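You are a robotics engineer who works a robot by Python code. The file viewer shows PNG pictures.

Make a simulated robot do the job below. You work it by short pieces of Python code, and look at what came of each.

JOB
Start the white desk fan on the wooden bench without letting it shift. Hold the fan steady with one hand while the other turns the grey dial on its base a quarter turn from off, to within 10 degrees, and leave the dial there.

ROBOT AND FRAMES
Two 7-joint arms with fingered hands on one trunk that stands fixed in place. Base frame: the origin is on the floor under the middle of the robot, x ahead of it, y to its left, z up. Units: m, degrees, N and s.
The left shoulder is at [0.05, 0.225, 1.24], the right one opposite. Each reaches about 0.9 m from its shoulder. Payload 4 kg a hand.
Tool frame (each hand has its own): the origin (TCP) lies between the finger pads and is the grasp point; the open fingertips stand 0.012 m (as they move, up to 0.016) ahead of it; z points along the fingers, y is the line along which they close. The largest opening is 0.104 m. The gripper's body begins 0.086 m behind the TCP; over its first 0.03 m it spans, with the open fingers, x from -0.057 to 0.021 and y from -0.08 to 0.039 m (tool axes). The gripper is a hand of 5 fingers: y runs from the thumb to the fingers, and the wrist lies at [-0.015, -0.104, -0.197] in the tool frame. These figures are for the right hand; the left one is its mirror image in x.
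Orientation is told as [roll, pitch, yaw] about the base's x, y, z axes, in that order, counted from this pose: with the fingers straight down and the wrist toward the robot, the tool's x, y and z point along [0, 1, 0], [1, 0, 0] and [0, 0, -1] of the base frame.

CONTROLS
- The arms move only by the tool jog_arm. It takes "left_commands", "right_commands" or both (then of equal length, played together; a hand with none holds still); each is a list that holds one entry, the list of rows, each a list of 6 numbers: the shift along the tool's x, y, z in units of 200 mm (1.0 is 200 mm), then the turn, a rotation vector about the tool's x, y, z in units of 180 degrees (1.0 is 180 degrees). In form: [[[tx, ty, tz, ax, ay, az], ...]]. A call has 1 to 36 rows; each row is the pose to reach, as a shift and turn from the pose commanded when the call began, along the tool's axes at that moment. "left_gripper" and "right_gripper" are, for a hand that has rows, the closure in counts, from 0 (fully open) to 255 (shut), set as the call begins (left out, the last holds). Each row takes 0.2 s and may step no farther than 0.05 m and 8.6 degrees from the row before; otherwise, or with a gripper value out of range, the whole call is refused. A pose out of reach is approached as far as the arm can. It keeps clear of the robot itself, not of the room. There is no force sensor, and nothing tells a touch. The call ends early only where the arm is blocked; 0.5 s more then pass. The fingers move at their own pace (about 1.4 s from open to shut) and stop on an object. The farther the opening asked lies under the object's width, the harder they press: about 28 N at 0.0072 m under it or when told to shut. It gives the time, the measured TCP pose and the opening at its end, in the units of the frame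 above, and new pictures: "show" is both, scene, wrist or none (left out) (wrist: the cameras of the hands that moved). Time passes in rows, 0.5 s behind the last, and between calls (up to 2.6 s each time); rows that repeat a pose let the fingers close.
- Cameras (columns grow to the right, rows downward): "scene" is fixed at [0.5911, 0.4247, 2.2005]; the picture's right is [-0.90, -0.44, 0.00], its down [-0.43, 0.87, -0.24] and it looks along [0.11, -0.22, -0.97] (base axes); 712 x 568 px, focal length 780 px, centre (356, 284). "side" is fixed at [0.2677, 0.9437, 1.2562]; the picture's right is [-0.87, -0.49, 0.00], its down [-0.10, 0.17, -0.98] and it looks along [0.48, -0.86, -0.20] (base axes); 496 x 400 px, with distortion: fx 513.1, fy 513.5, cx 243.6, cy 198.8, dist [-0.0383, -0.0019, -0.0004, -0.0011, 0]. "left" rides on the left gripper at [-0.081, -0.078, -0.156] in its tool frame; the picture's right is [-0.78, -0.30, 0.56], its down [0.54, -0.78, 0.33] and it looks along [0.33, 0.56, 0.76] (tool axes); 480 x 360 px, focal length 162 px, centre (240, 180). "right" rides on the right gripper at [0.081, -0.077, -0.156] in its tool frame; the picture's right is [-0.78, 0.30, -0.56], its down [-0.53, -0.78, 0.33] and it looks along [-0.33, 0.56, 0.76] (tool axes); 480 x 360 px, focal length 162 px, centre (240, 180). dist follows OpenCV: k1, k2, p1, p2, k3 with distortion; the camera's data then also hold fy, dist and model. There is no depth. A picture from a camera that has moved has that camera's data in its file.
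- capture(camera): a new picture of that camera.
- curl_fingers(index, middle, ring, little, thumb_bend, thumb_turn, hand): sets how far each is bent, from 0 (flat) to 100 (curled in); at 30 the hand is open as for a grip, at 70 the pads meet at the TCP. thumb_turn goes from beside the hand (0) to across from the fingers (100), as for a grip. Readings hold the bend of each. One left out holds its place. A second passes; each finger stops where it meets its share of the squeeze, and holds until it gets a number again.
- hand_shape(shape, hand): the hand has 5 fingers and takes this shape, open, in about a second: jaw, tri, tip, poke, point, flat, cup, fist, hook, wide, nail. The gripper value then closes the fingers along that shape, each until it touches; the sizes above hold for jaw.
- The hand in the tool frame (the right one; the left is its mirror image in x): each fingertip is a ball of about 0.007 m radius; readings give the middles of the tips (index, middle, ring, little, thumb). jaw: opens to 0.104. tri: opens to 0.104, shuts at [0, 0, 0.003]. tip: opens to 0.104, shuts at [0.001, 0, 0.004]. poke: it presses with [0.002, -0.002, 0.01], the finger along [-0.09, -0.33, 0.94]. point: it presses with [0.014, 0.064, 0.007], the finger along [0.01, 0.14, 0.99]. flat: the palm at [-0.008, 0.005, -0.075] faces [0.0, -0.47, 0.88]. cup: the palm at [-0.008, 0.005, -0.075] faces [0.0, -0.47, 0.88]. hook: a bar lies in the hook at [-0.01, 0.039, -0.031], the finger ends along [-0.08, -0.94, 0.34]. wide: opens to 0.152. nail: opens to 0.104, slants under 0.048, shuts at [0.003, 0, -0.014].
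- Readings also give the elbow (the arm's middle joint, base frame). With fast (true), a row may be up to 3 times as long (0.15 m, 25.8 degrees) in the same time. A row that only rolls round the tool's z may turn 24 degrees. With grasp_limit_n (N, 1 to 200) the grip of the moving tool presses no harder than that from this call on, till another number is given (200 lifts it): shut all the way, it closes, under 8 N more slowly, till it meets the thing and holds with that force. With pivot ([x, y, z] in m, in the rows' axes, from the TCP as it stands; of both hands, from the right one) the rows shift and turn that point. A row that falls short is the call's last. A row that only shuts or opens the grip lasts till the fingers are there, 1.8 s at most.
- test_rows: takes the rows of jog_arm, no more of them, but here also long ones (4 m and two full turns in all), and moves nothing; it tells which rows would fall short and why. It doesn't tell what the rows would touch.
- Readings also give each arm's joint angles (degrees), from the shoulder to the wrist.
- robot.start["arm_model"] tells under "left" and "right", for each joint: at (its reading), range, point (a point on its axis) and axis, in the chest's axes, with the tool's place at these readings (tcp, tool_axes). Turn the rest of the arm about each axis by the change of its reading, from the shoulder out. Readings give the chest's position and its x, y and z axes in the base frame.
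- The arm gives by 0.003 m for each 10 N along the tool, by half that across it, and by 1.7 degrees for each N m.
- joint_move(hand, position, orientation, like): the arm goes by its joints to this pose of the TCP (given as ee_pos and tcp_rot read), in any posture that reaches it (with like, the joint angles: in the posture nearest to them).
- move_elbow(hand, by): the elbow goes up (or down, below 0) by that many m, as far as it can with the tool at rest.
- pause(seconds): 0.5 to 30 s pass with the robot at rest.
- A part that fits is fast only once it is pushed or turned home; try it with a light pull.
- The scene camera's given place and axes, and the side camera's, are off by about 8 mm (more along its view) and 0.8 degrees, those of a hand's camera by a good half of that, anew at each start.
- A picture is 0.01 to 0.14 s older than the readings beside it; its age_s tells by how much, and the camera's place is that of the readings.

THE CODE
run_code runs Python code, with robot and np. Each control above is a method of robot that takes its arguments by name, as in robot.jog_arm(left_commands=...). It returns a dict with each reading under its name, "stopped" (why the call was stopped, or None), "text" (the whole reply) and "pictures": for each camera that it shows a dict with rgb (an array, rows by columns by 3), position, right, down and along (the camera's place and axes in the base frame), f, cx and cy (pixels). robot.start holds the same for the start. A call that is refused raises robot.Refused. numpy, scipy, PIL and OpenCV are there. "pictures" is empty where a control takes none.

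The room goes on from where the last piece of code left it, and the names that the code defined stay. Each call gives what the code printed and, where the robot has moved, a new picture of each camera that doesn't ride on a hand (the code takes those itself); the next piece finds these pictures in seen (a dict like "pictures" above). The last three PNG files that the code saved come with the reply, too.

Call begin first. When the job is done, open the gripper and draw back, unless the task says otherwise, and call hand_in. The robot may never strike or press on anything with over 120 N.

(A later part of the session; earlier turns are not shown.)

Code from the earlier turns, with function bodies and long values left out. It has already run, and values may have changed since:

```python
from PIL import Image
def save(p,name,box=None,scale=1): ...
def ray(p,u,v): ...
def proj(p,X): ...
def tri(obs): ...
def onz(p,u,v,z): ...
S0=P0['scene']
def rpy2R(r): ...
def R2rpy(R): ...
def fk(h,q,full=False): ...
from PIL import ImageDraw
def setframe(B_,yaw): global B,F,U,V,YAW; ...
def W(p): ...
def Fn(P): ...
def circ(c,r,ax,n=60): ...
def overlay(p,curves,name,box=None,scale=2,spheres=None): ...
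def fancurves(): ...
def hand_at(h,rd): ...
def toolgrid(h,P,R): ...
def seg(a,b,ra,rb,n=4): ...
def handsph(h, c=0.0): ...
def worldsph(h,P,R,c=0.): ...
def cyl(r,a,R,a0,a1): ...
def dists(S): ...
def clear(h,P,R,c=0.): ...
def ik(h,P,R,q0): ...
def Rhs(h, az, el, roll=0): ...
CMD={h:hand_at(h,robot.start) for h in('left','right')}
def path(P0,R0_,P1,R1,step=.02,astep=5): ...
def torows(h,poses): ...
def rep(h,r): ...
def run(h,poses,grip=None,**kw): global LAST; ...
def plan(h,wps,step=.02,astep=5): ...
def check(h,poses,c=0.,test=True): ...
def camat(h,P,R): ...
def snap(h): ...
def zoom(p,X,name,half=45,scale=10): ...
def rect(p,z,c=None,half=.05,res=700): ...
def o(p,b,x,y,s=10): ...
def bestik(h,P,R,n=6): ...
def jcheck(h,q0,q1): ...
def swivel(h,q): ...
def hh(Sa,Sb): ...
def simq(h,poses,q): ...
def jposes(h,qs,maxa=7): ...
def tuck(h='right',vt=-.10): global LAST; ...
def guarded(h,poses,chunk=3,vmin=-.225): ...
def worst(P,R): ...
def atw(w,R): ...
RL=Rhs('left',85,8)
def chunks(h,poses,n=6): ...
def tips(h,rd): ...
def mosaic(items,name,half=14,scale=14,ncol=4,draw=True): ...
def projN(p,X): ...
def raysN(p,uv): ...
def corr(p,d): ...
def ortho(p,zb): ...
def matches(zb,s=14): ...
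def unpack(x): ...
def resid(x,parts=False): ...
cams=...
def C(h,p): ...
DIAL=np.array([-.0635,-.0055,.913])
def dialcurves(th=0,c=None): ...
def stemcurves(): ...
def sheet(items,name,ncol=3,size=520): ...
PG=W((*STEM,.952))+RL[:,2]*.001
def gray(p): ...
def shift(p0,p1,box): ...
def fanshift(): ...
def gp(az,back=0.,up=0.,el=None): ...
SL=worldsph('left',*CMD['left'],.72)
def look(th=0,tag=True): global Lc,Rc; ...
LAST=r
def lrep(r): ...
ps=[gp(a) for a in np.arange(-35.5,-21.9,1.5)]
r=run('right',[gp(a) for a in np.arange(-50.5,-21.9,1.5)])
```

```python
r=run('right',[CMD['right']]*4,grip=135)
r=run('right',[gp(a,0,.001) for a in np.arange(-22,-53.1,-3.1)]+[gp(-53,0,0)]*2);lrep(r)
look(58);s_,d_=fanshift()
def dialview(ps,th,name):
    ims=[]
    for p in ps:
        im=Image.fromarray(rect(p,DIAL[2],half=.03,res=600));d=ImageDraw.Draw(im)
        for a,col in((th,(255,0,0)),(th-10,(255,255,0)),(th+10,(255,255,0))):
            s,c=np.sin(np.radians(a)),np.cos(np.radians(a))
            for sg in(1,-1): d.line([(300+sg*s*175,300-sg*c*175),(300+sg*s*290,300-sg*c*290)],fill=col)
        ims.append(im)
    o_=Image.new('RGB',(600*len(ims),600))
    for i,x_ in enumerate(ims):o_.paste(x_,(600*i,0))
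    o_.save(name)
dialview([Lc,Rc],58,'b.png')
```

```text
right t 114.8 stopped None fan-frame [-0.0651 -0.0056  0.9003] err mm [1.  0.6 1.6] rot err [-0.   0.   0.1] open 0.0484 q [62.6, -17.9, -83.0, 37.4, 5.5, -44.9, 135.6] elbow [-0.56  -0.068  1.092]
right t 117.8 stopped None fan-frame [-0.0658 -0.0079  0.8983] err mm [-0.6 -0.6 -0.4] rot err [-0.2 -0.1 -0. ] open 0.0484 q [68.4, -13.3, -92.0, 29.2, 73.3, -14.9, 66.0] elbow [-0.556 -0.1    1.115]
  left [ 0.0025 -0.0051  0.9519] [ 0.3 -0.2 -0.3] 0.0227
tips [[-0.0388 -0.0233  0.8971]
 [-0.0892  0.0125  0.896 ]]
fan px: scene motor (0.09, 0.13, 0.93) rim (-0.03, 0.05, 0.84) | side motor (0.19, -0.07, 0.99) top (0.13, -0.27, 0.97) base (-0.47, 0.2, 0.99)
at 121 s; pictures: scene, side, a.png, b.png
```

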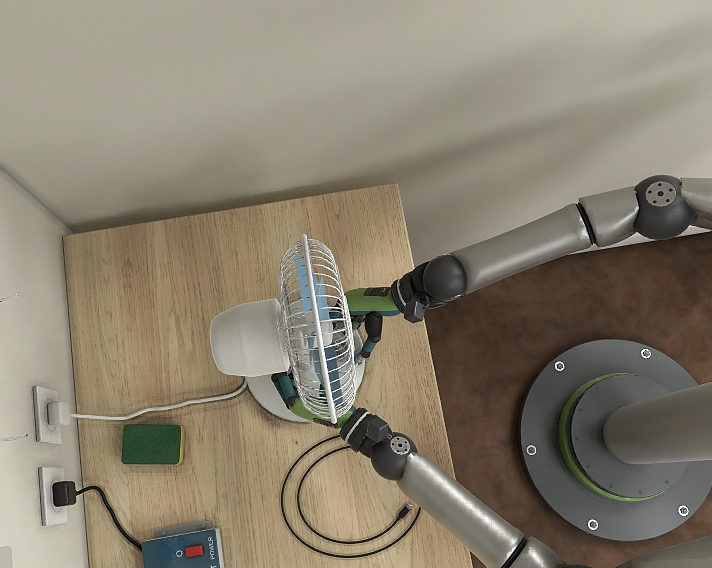

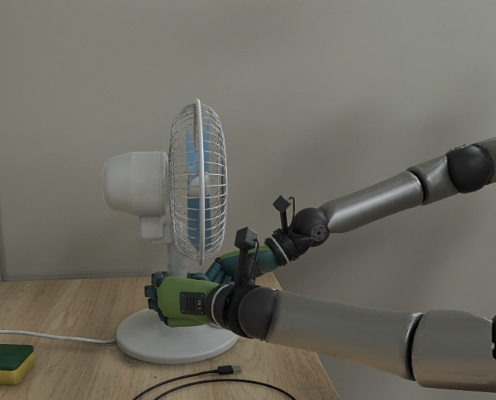

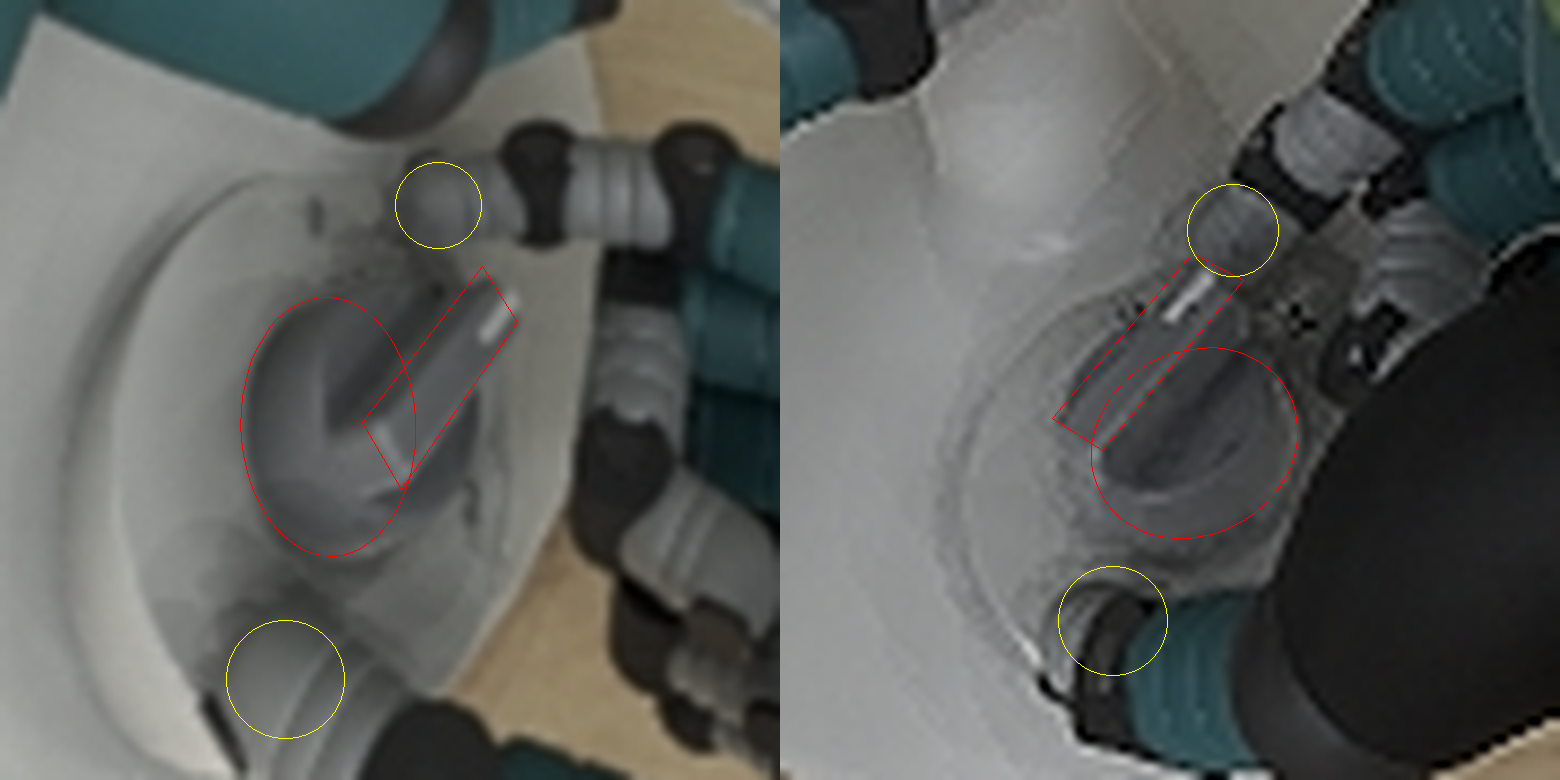

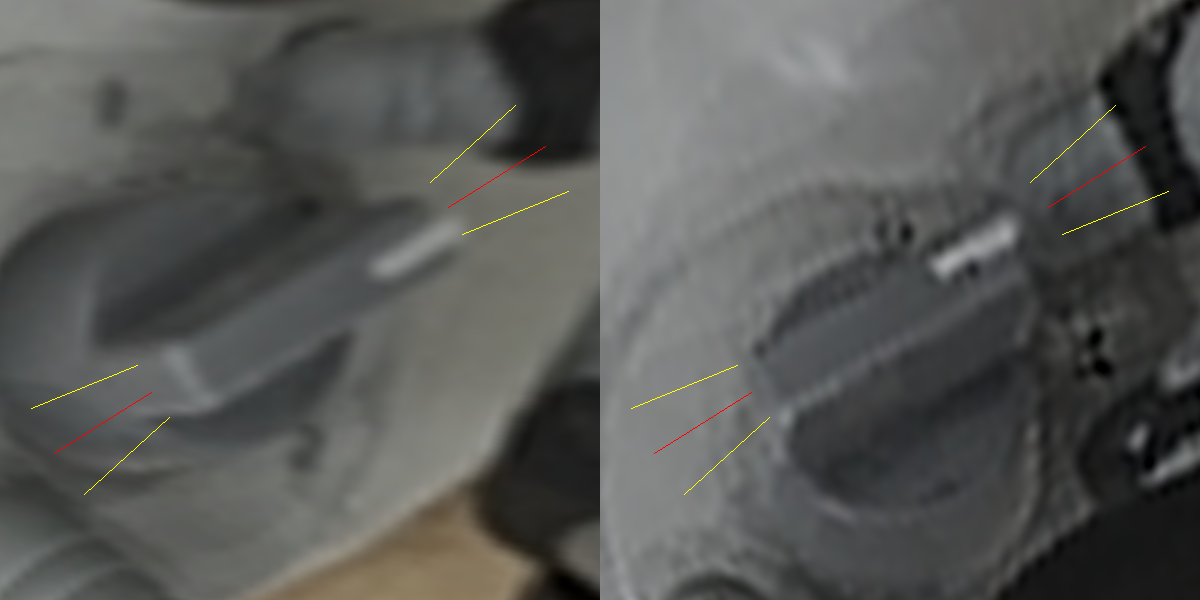

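```python
r=run('right',[gp(-53)]*5,grip=255,grasp_limit_n=4)
r=run('right',[gp(-53)]*3,grip=255,grasp_limit_n=18);print(r['right_fingertips']);lrep(r)
r=run('right',[gp(a) for a in np.linspace(-51.5,-22.3,20)]);print(r['right_fingertips']);lrep(r)
look(90);fanshift();dialview([Lc,Rc],90,'b.png')
```

```text
right t 124.8 stopped None fan-frame [-0.0658 -0.0077  0.8981] err mm [-0.6 -0.3 -0.6] rot err [-0.2  0.  -0.2] open 0.0226 q [68.4, -13.3, -92.0, 29.2, 73.2, -14.9, 66.2] elbow [-0.556 -0.1    1.115]
right t 126.2 stopped None fan-frame [-0.0661 -0.0071  0.8958] err mm [-0.9  0.3 -2.9] rot err [-0.   0.3 -0.1] open 0.0234 q [68.3, -13.2, -92.1, 29.3, 73.2, -15.1, 66.3] elbow [-0.558 -0.099  1.115]
[[0.0061, 0.0193, 0.0044], [-0.0092, -0.0013, -0.0587], [-0.0254, -0.0037, -0.0647], [-0.0375, -0.0061, -0.0694], [0.0016, -0.0199, 0.0024]]
  left [ 0.003  -0.0047  0.9516] [ 0.1 -0.2 -0.2] 0.0221
right t 131.1 stopped None fan-frame [-0.0653 -0.0065  0.8999] err mm [ 0.7 -0.3  1.2] rot err [-0.5 -0.5  0. ] open 0.0202 q [62.3, -17.9, -82.7, 37.5, 4.2, -44.8, 136.0] elbow [-0.562 -0.067  1.09 ]
[[-0.0003, 0.0184, 0.0034], [-0.0089, -0.0028, -0.0592], [-0.0254, -0.0037, -0.0647], [-0.0375, -0.0061, -0.0694], [0.0024, -0.0198, 0.0043]]
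  left [ 0.003  -0.0046  0.9515] [ 0.2 -0.2 -0.3] 0.0218
tips [[-0.0562 -0.0226  0.8977]
 [-0.0684  0.0136  0.8987]]
fan px: scene motor (-0.1, -0.11, 0.94) rim (0.02, -0.05, 0.88) | side motor (0.72, -0.01, 0.98) top (0.14, -0.29, 0.97) base (-0.85, 0.05, 0.97)
at 134 s; pictures: scene, side, a.png, b.png
```

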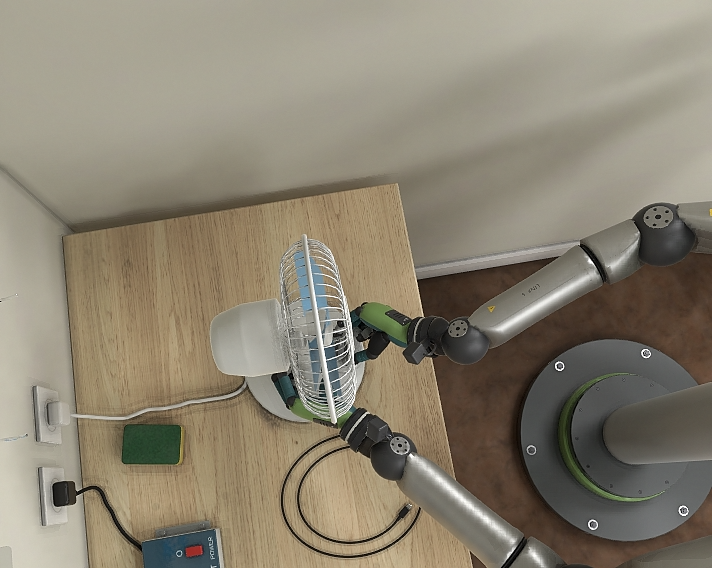

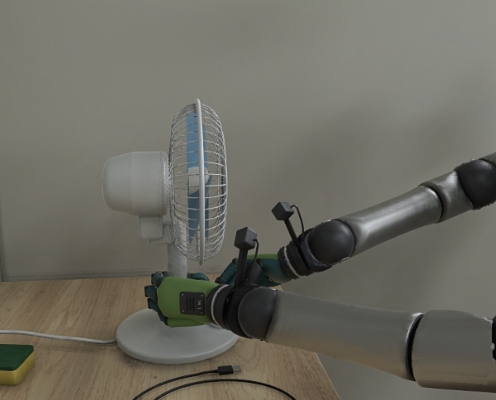

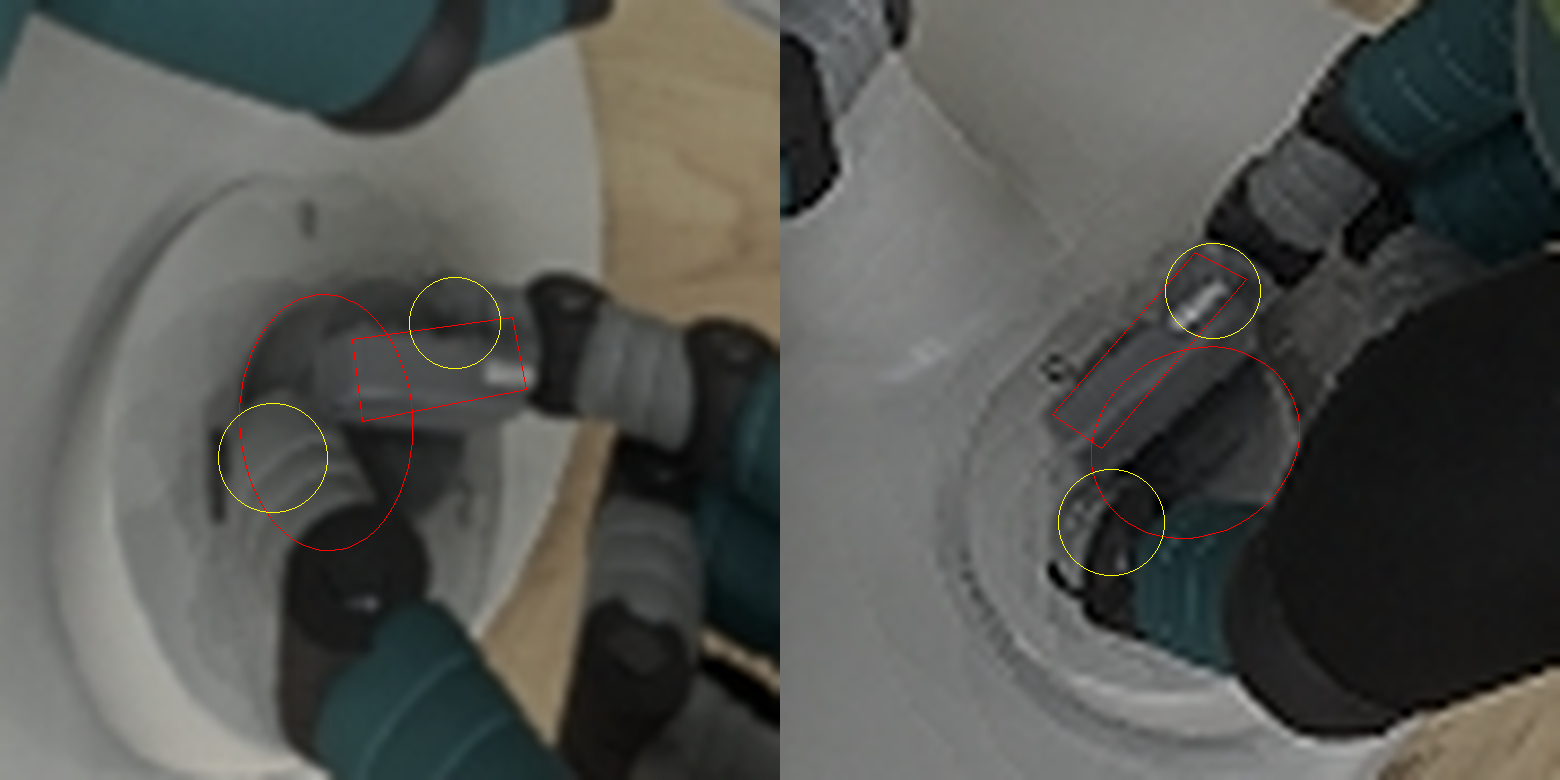

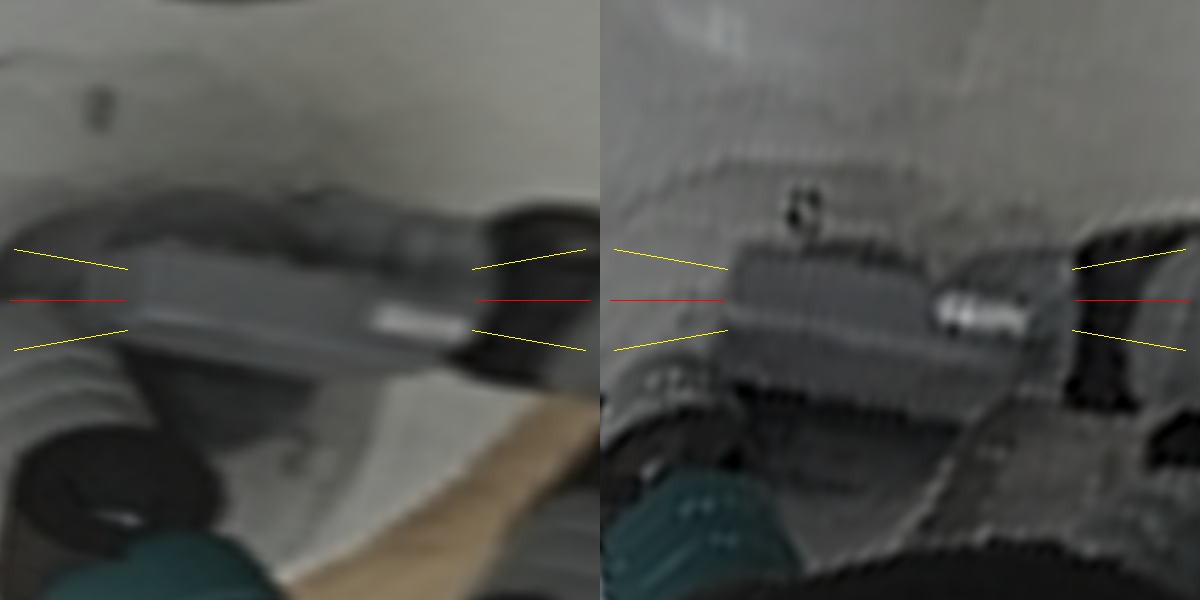

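```python
r=run('right',[gp(a) for a in np.linspace(-23.5,-31.3,7)]);print(r['right_fingertips']);lrep(r)
look(90);fanshift();dialview([Lc,Rc],90,'b.png')
```

```text
right t 137.9 stopped None fan-frame [-0.0643 -0.0055  0.9012] err mm [1.6 1.  2.5] rot err [-0.2 -0.1 -0.2] open 0.0199 q [63.9, -14.3, -84.7, 39.7, 12.3, -36.7, 127.5] elbow [-0.565 -0.092  1.096]
[[-0.0005, 0.0199, 0.0041], [-0.0089, -0.0028, -0.0592], [-0.0254, -0.0037, -0.0647], [-0.0375, -0.0061, -0.0694], [0.0002, -0.0202, 0.0032]]
  left [ 0.0027 -0.0047  0.9517] [ 0.2 -0.2 -0.3] 0.0219
tips [[-0.0516 -0.0212  0.8982]
 [-0.0725  0.0131  0.8992]]
fan px: scene motor (0.07, 0.14, 0.92) rim (0.05, -0.05, 0.84) | side motor (0.25, -0.13, 0.99) top (0.17, -0.29, 0.96) base (-0.8, 0.02, 0.97)
at 141 s; pictures: scene, side, a.png, b.png
```

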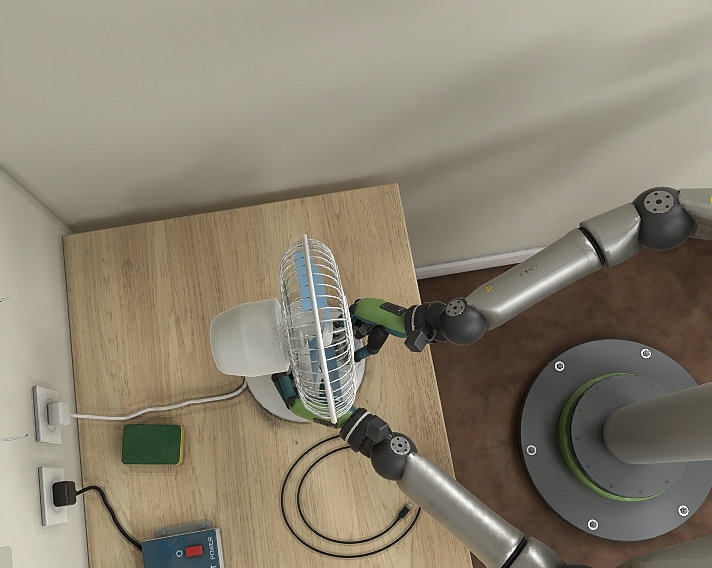

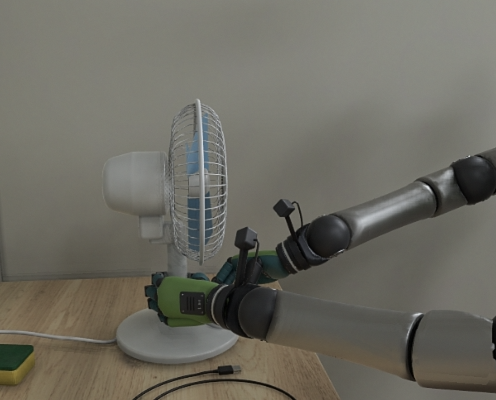

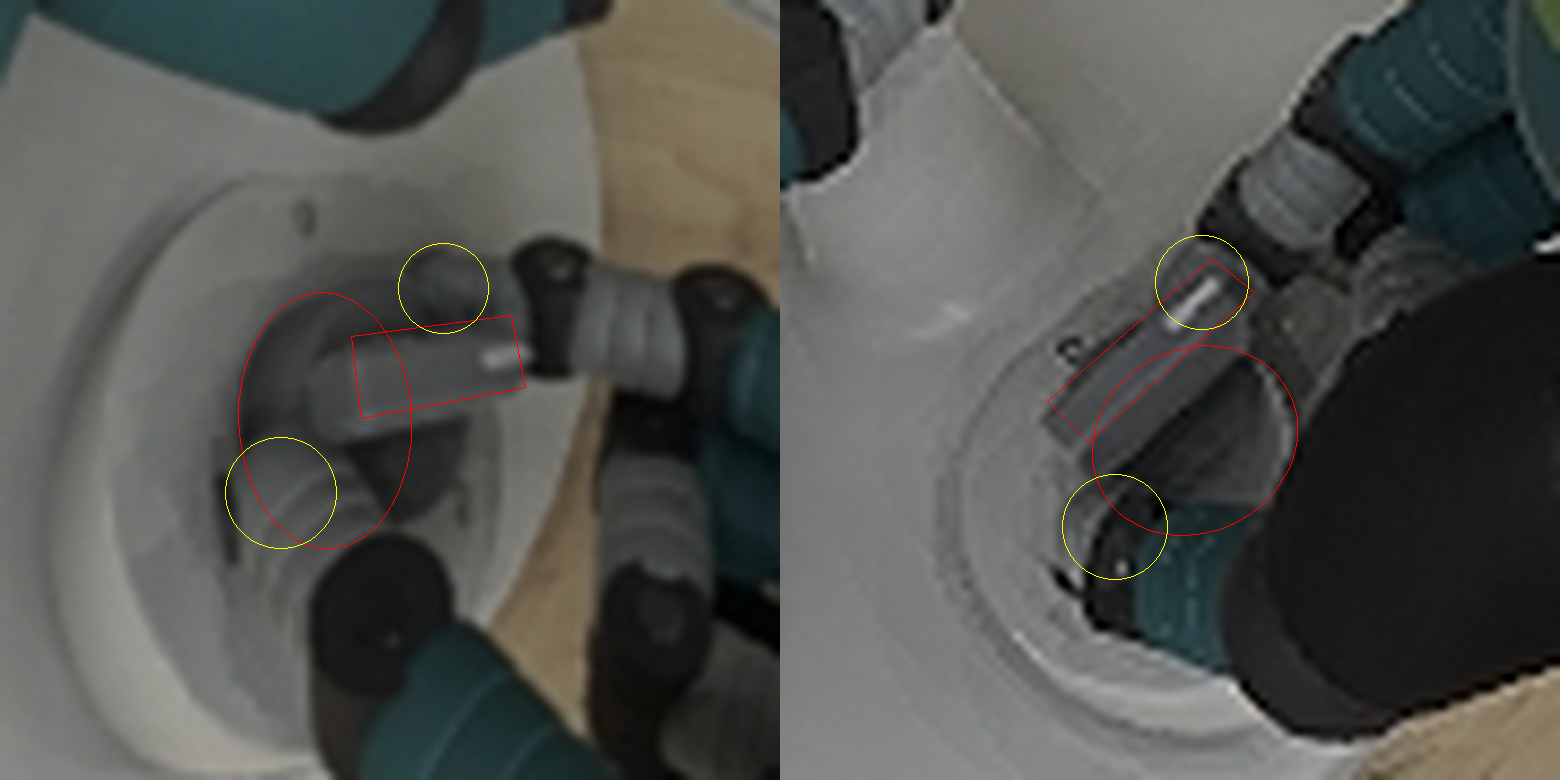

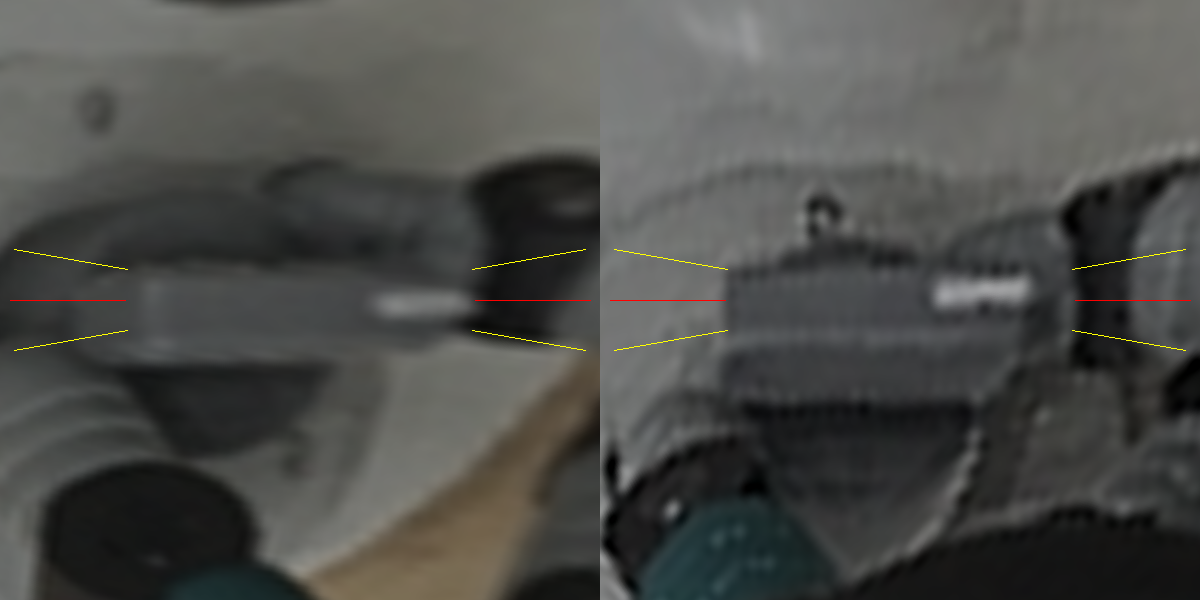

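```python
r=run('right',[CMD['right']]*4,grip=125)
ps=plan('right',[gp(-32,.012,.004),gp(-40,.045,.008)],step=.006)
check('right',ps,.55,test=False);r=run('right',ps);lrep(r)
look(90);fanshift();dialview([cams['L3'],Lc,Rc],90,'b.png')
```

```text
right t 145.1 stopped None fan-frame [-0.0659 -0.0074  0.8989] err mm [ 0.  -0.8  0.2] rot err [-0.1  0.2 -0.2] open 0.0523 q [63.9, -14.1, -84.7, 39.9, 12.9, -36.7, 127.0] elbow [-0.562 -0.092  1.095]
9 rows; min clear {'cage': 0.038, 'motor': 0.093, 'stem': 0.028, 'base': 0.002, 'pod': -0.007, 'dial': 0.007, 'bench': 0.019, 'wall': 0.195}
ik err 0.0 q [ 68.  -2. -86.  56.  25. -35. 117.] elbow [-0.587 -0.16   1.11 ] min elbow v -0.16
right t 147.3 stopped None fan-frame [-0.0931 -0.0291  0.9367] err mm [-1.5 -0.4  0.5] rot err [0.1 0.2 0. ] open 0.0523 q [67.1, -2.3, -84.4, 55.9, 24.4, -35.5, 115.3] elbow [-0.59  -0.16   1.104]
  left [ 0.0026 -0.0047  0.9517] [ 0.2 -0.2 -0.3] 0.0219
tips [[-0.0694 -0.0524  0.934 ]
 [-0.1135 -0.0024  0.9348]]
fan px: scene motor (0.03, 0.0, 0.92) rim (-0.02, 0.15, 0.8) | side motor (0.76, 0.12, 0.98) top (0.2, -0.35, 0.96) base (-0.48, 0.21, 0.98)
at 147 s; pictures: scene, side, a.png, b.png
```

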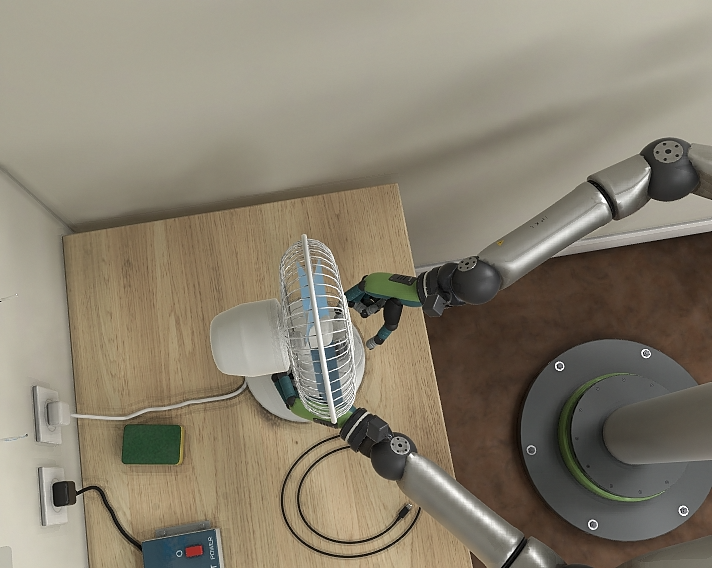

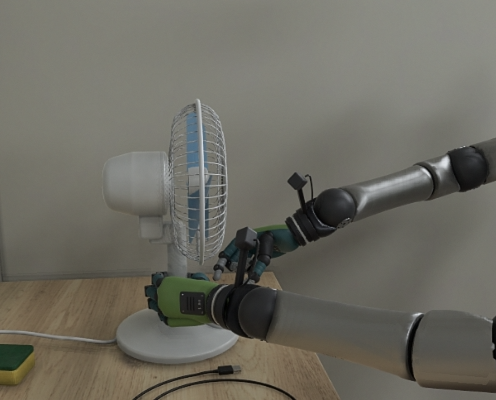

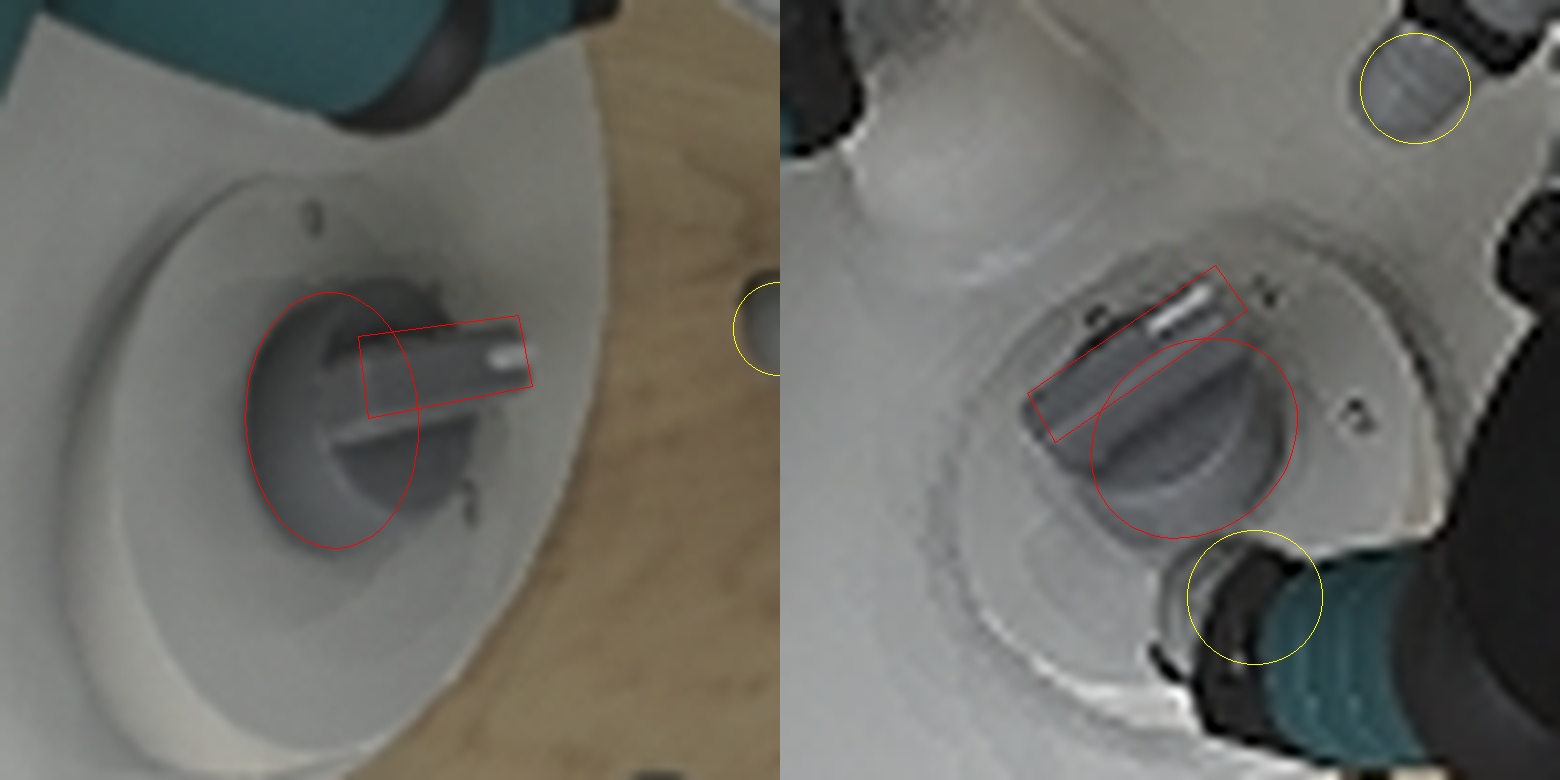

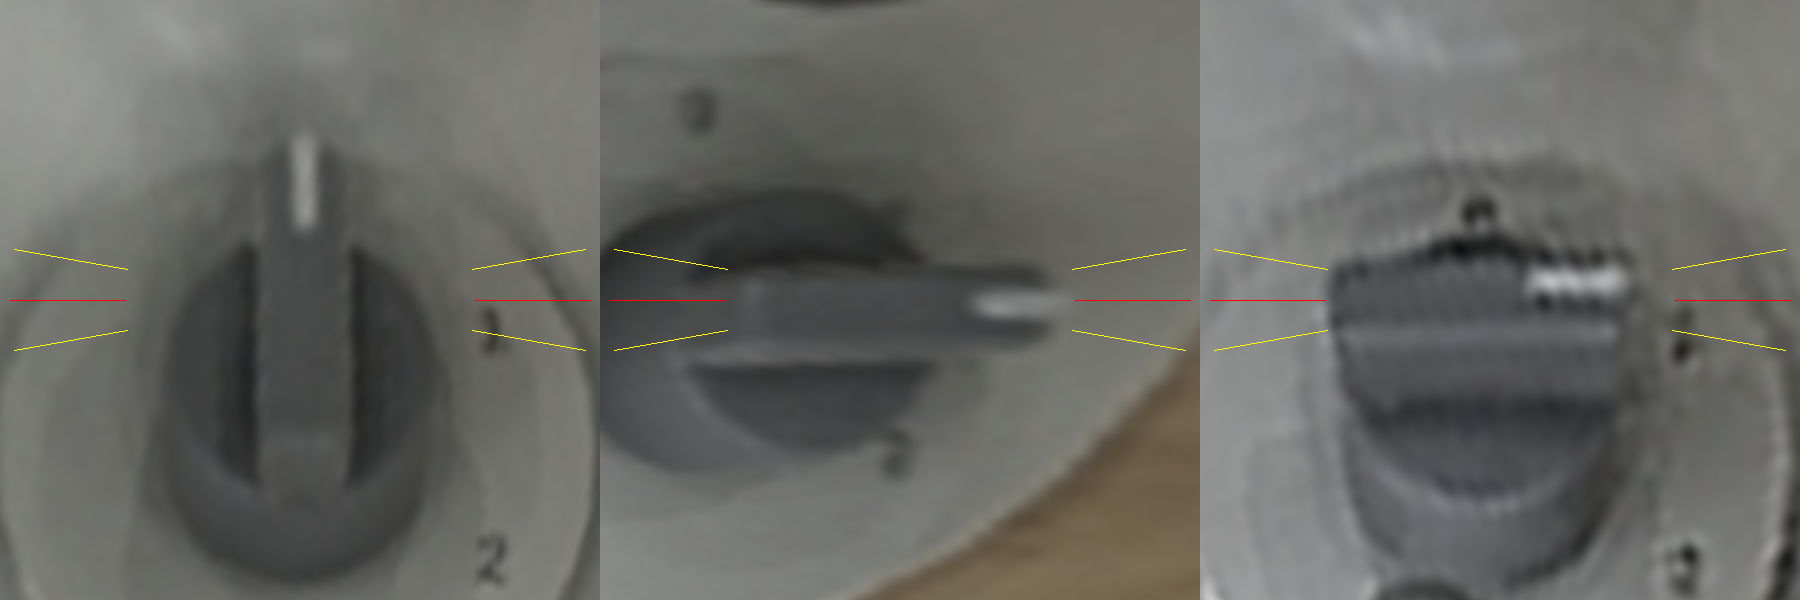

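```python
ps=plan('right',[(W((-.16,0,.96)),Rhs('right',-42,40)),(W((-.20,.0,.975)),Rhs('right',-42,40))],step=.015)
check('right',ps,.5,test=False);print([worst(*p) for p in ps],min(hh(worldsph('right',*p,.5),SL) for p in ps))
k=guarded('right',ps,chunk=3,vmin=-.2)
r=run('left',[CMD['left']]*3,grip=255,grasp_limit_n=5)
r=run('left',[CMD['left']]*6,grip=80);print(r['left_fingertips']);fanshift();
```

```text
9 rows; min clear {'cage': 0.039, 'motor': 0.097, 'stem': 0.061, 'base': 0.046, 'pod': 0.035, 'dial': 0.031, 'bench': 0.056, 'wall': 0.2}
ik err 0.0 q [ 64.  13. -83.  91.  17. -52. 123.] elbow [-0.652 -0.23   1.092] min elbow v -0.23
[-0.177, -0.187, -0.196, -0.204, -0.211, -0.218, -0.227, -0.236, -0.244] 0.04861896202990501
 tuck -0.076 [-0.606 -0.103  1.036] [51.0, -8.9, -51.4, 55.7, 12.3, -41.0, 87.1] None
right t 149.7 stopped None fan-frame [-0.1264 -0.0142  0.9479] err mm [-0.6  0.1 -0.2] rot err [ 0.   0.1 -0.2] open 0.0523 q [52.0, -1.1, -61.5, 69.1, 13.9, -46.1, 98.2] elbow [-0.624 -0.144  1.029]
 tuck -0.032 [-0.633 -0.107  1.007] [45.3, -5.9, -49.3, 68.9, 10.1, -47.9, 86.1] None
right t 151.7 stopped None fan-frame [-0.16    0.0011  0.9609] err mm [0.  1.1 0.9] rot err [-0.1  0.1  0. ] open 0.0523 q [45.5, 0.5, -56.0, 80.2, 11.2, -52.1, 93.8] elbow [-0.657 -0.137  1.002]
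right t 152.7 stopped None fan-frame [-2.002e-01  2.000e-04  9.739e-01] err mm [-0.2  0.2 -1.1] rot err [-0.1  0.1 -0.1] open 0.0523 q [42.8, 5.3, -56.1, 91.4, 10.7, -57.8, 95.4] elbow [-0.678 -0.156  0.992]
left t 153.8 stopped None fan-frame [ 0.003  -0.0046  0.9515] err mm [ 0.9  1.9 -0.4] rot err [ 0.1 -0.1 -0.1] open 0.0246 q [37.1, 37.4, -41.4, 66.7, 111.5, 2.3, 24.0] elbow [-0.339  0.421  1.019]
left t 156.3 stopped None fan-frame [ 0.0032 -0.0048  0.9511] err mm [ 1.1  1.7 -0.8] rot err [ 0.  -0.  -0.1] open 0.072 q [37.1, 37.5, -41.8, 66.8, 111.8, 2.6, 24.1] elbow [-0.339  0.422  1.019]
[[-0.0056, 0.043, 0.0038], [0.0105, 0.0431, 0.0038], [0.0284, 0.0424, 0.0005], [0.0429, 0.0453, -0.0124], [-0.0002, -0.0436, 0.0025]]
fan px: scene motor (-0.14, 0.1, 0.89) rim (0.09, -0.01, 0.87) | side motor (0.77, 0.12, 0.98) top (0.2, -0.33, 0.96) base (-0.65, -0.02, 0.98)
at 156 s; pictures: scene, side
```

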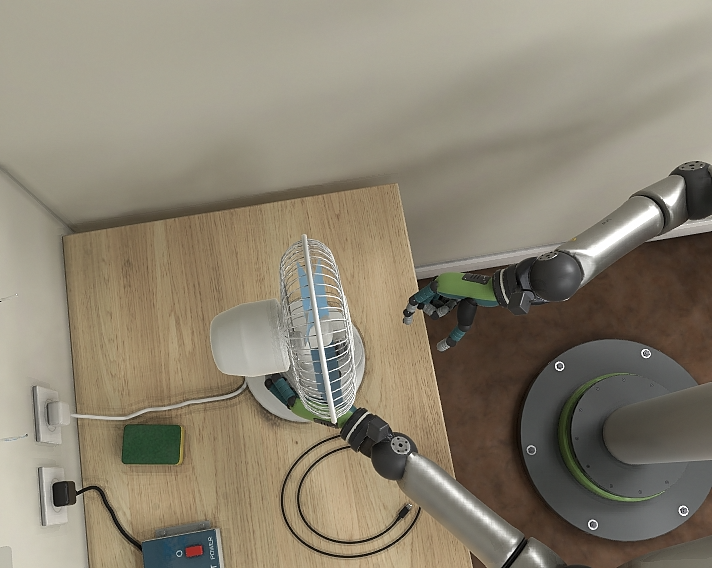

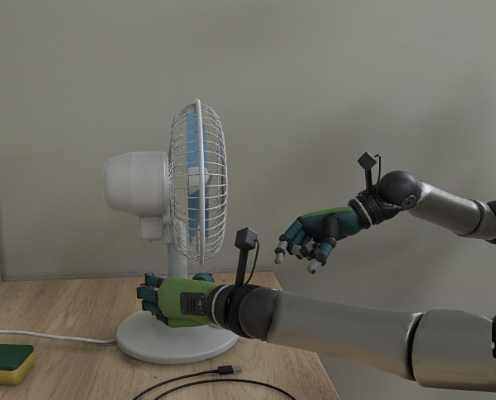

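```python
ps=plan('left',[(PG-RL[:,2]*.11,RL)],step=.01);check('left',ps,.3,test=False)
ok=chunks('left',ps,6)
if ok:
    ps=plan('left',[(W((-.04,.20,.97)),RL),(W((-.12,.26,1.03)),Rhs('left',80,25))],step=.02);check('left',ps,0,test=False)
    ok=chunks('left',ps,5)
    run('left',[CMD['left']],grip=0,grasp_limit_n=200)
    tuck()
    ps=plan('right',[(W((-.25,.03,1.0)),Rhs('right',-42,40))],step=.015);print([worst(*p) for p in ps]);guarded('right',ps,chunk=2,vmin=-.2)
    run('right',[CMD['right']],grip=0,grasp_limit_n=200)
    fanshift()
```

```text
11 rows; min clear {'cage': 0.013, 'motor': 0.026, 'stem': 0.016, 'base': 0.025, 'pod': 0.061, 'dial': 0.032, 'bench': 0.053, 'wall': 0.309}
ik err 0.0 q [ 21.  47. -25.  79. 112.  -4.  23.] elbow [-0.375  0.507  1.018] min elbow v 0.432
left t 157.9 stopped None fan-frame [-0.0031  0.0539  0.9601] err mm [ 0.   1.2 -0.1] rot err [ 0.1  0.2 -0.1] open 0.072 q [29.6, 44.3, -35.4, 74.6, 111.3, 0.4, 25.8] elbow [-0.354  0.474  1.023]
left t 159.4 stopped None fan-frame [-0.0065  0.1033  0.9677] err mm [0.9 1.3 0.5] rot err [ 0.1  0.1 -0.1] open 0.072 q [20.9, 46.2, -23.3, 78.7, 110.9, -5.4, 23.4] elbow [-0.378  0.505  1.017]
12 rows; min clear {'cage': 0.053, 'motor': 0.084, 'stem': 0.101, 'base': 0.065, 'pod': 0.108, 'dial': 0.108, 'bench': 0.068, 'wall': 0.423}
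ik err 7.12 q [-65.  78.  41. 118. 163.  15. -10.] elbow [-0.443  0.674  1.201] min elbow v 0.518
left t 160.8 stopped None fan-frame [-0.0338  0.1836  0.9678] err mm [ 0.8 -0.1 -1.7] rot err [ 0.1  0.1 -0.1] open 0.072 q [3.3, 48.6, -5.0, 87.1, 117.3, -11.7, 15.7] elbow [-0.428  0.558  1.011]
left t 162.3 stopped None fan-frame [-0.093   0.2419  1.0103] err mm [0.4 1.9 0.3] rot err [-0.4 -0.2 -0. ] open 0.072 q [-37.2, 83.1, 9.9, 109.5, 131.1, 14.6, 26.0] elbow [-0.411  0.653  1.196]
left t 163.3 stopped None fan-frame [-0.1148  0.257   1.0263] err mm [ 5.2 -3.  -3.7] rot err [-1.2 -0.4 -0.7] open 0.072 q [-67.8, 79.7, 43.7, 116.5, 162.8, 14.4, -7.8] elbow [-0.436  0.672  1.212]
HALT 15
left t 164.1 stopped None fan-frame [-0.115   0.2572  1.025 ] err mm [ 5.  -2.8 -5. ] rot err [-1.2 -0.4 -0.7] open 0.0966 q [-67.3, 79.7, 43.1, 116.4, 162.2, 14.4, -7.3] elbow [-0.436  0.672  1.212]
 tuck -0.033 [-0.686 -0.108  0.963] [35.0, -1.3, -45.1, 91.3, 7.6, -59.5, 82.5] None
[-0.247, -0.249, -0.252, -0.254, -0.256]
right t 166.5 stopped None fan-frame [-0.2208  0.013   0.9838] err mm [-0.8  1.  -1.2] rot err [ 0.1  0.1 -0.1] open 0.0523 q [34.9, 1.0, -48.0, 96.9, 6.7, -62.9, 86.6] elbow [-0.692 -0.113  0.962]
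right t 167.6 stopped None fan-frame [-0.2412  0.024   0.9946] err mm [-1.2  0.  -0.4] rot err [ 0.1  0.1 -0.2] open 0.0523 q [33.5, 1.8, -48.9, 102.5, 5.4, -66.9, 88.1] elbow [-0.698 -0.116  0.956]
right t 168.5 stopped None fan-frame [-0.2519  0.0311  0.999 ] err mm [-1.9  1.1 -1. ] rot err [ 0.1  0.1 -0.1] open 0.0523 q [32.7, 1.9, -49.3, 104.8, 4.6, -68.7, 88.5] elbow [-0.706 -0.114  0.952]
right t 174.0 stopped None fan-frame [-0.2517  0.0311  0.999 ] err mm [-1.7  1.1 -1. ] rot err [ 0.1  0.1 -0.1] open 0.0907 q [32.7, 1.8, -49.2, 104.8, 4.7, -68.6, 88.4] elbow [-0.706 -0.114  0.952]
fan px: scene motor (np.int64(0), np.int64(8), 0.8850501775741577) rim (0.11, -0.04, 0.86) | side motor (0.81, 0.09, 0.98) top (0.2, -0.37, 0.96) base (-0.0, -0.01, 1.0)
at 176 s; pictures: scene, side
```

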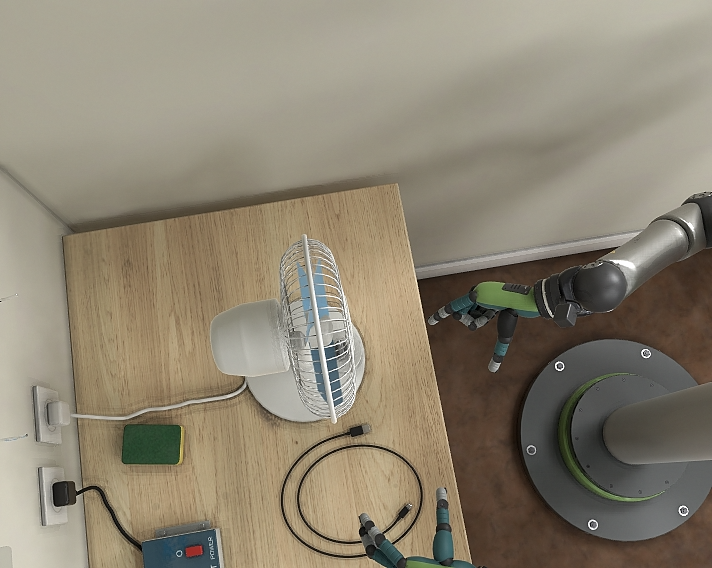

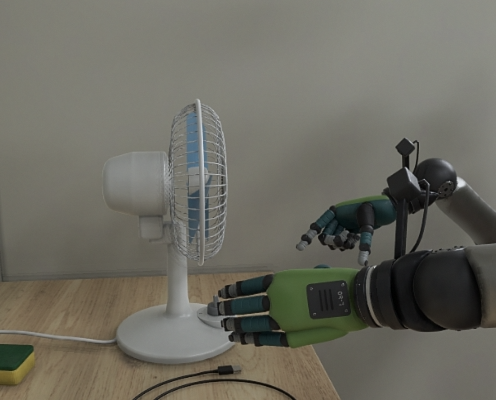

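```python
run('left',plan('left',[(W((-.093,.242,1.012)),Rhs('left',81.7,19.3))],step=.012))
r=robot.pause(seconds=2);LAST=r
s_,d_=fanshift();Lc=C('left',snap('left'));Rc=C('right',snap('right'))
dialview([cams['R4'],Rc,Lc],90,'a.png')
im=Image.new('RGB',(1500,760))
for i,p in enumerate((S0,s_)):
    im.paste(Image.fromarray(np.asarray(p['rgb']).astype(np.uint8)).crop((100,220,430,555)).resize((750,760),Image.LANCZOS),(750*i,0))
im.save('b.png')
for nm,bx in dict(motor_edge=(200,305,235,375),base_edge=(245,385,300,428),rim_near=(322,395,345,428),sponge=(115,418,192,470),usb=(340,420,378,442)).items(): print(nm,shift(S0,s_,bx))
fr=[]
for i in range(3):
    robot.pause(seconds=.5+.13*i);fr.append(Image.fromarray(np.asarray(robot.capture(camera='right')['pictures']['right']['rgb']).astype(np.uint8)))
im=Image.new('RGB',(1440,360))
for i,f_ in enumerate(fr): im.paste(f_,(480*i,0))
im.save('c.png')
```

```text
left t 178.7 stopped None fan-frame [-0.0882  0.2379  1.0083] err mm [ 4.8 -4.1 -3.7] rot err [-1.3 -0.3 -0.6] open 0.0967 q [-26.7, 77.7, 3.6, 107.7, 137.9, 10.1, 15.2] elbow [-0.417  0.65   1.166]
fan px: scene motor (np.int64(0), np.int64(8), 0.8836243748664856) rim (0.12, -0.05, 0.86) | side motor (0.86, 0.13, 0.98) top (0.2, -0.35, 0.96) base (0.07, -0.07, 0.99)
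motor_edge (-0.01, -0.1, 0.95)
base_edge (0.08, -0.06, 0.99)
rim_near (0.82, 6.45, 0.7)
sponge (-0.01, 0.02, 1.0)
usb (-0.23, -0.02, 0.99)
at 190 s; pictures: scene, side, a.png, b.png, c.png
```

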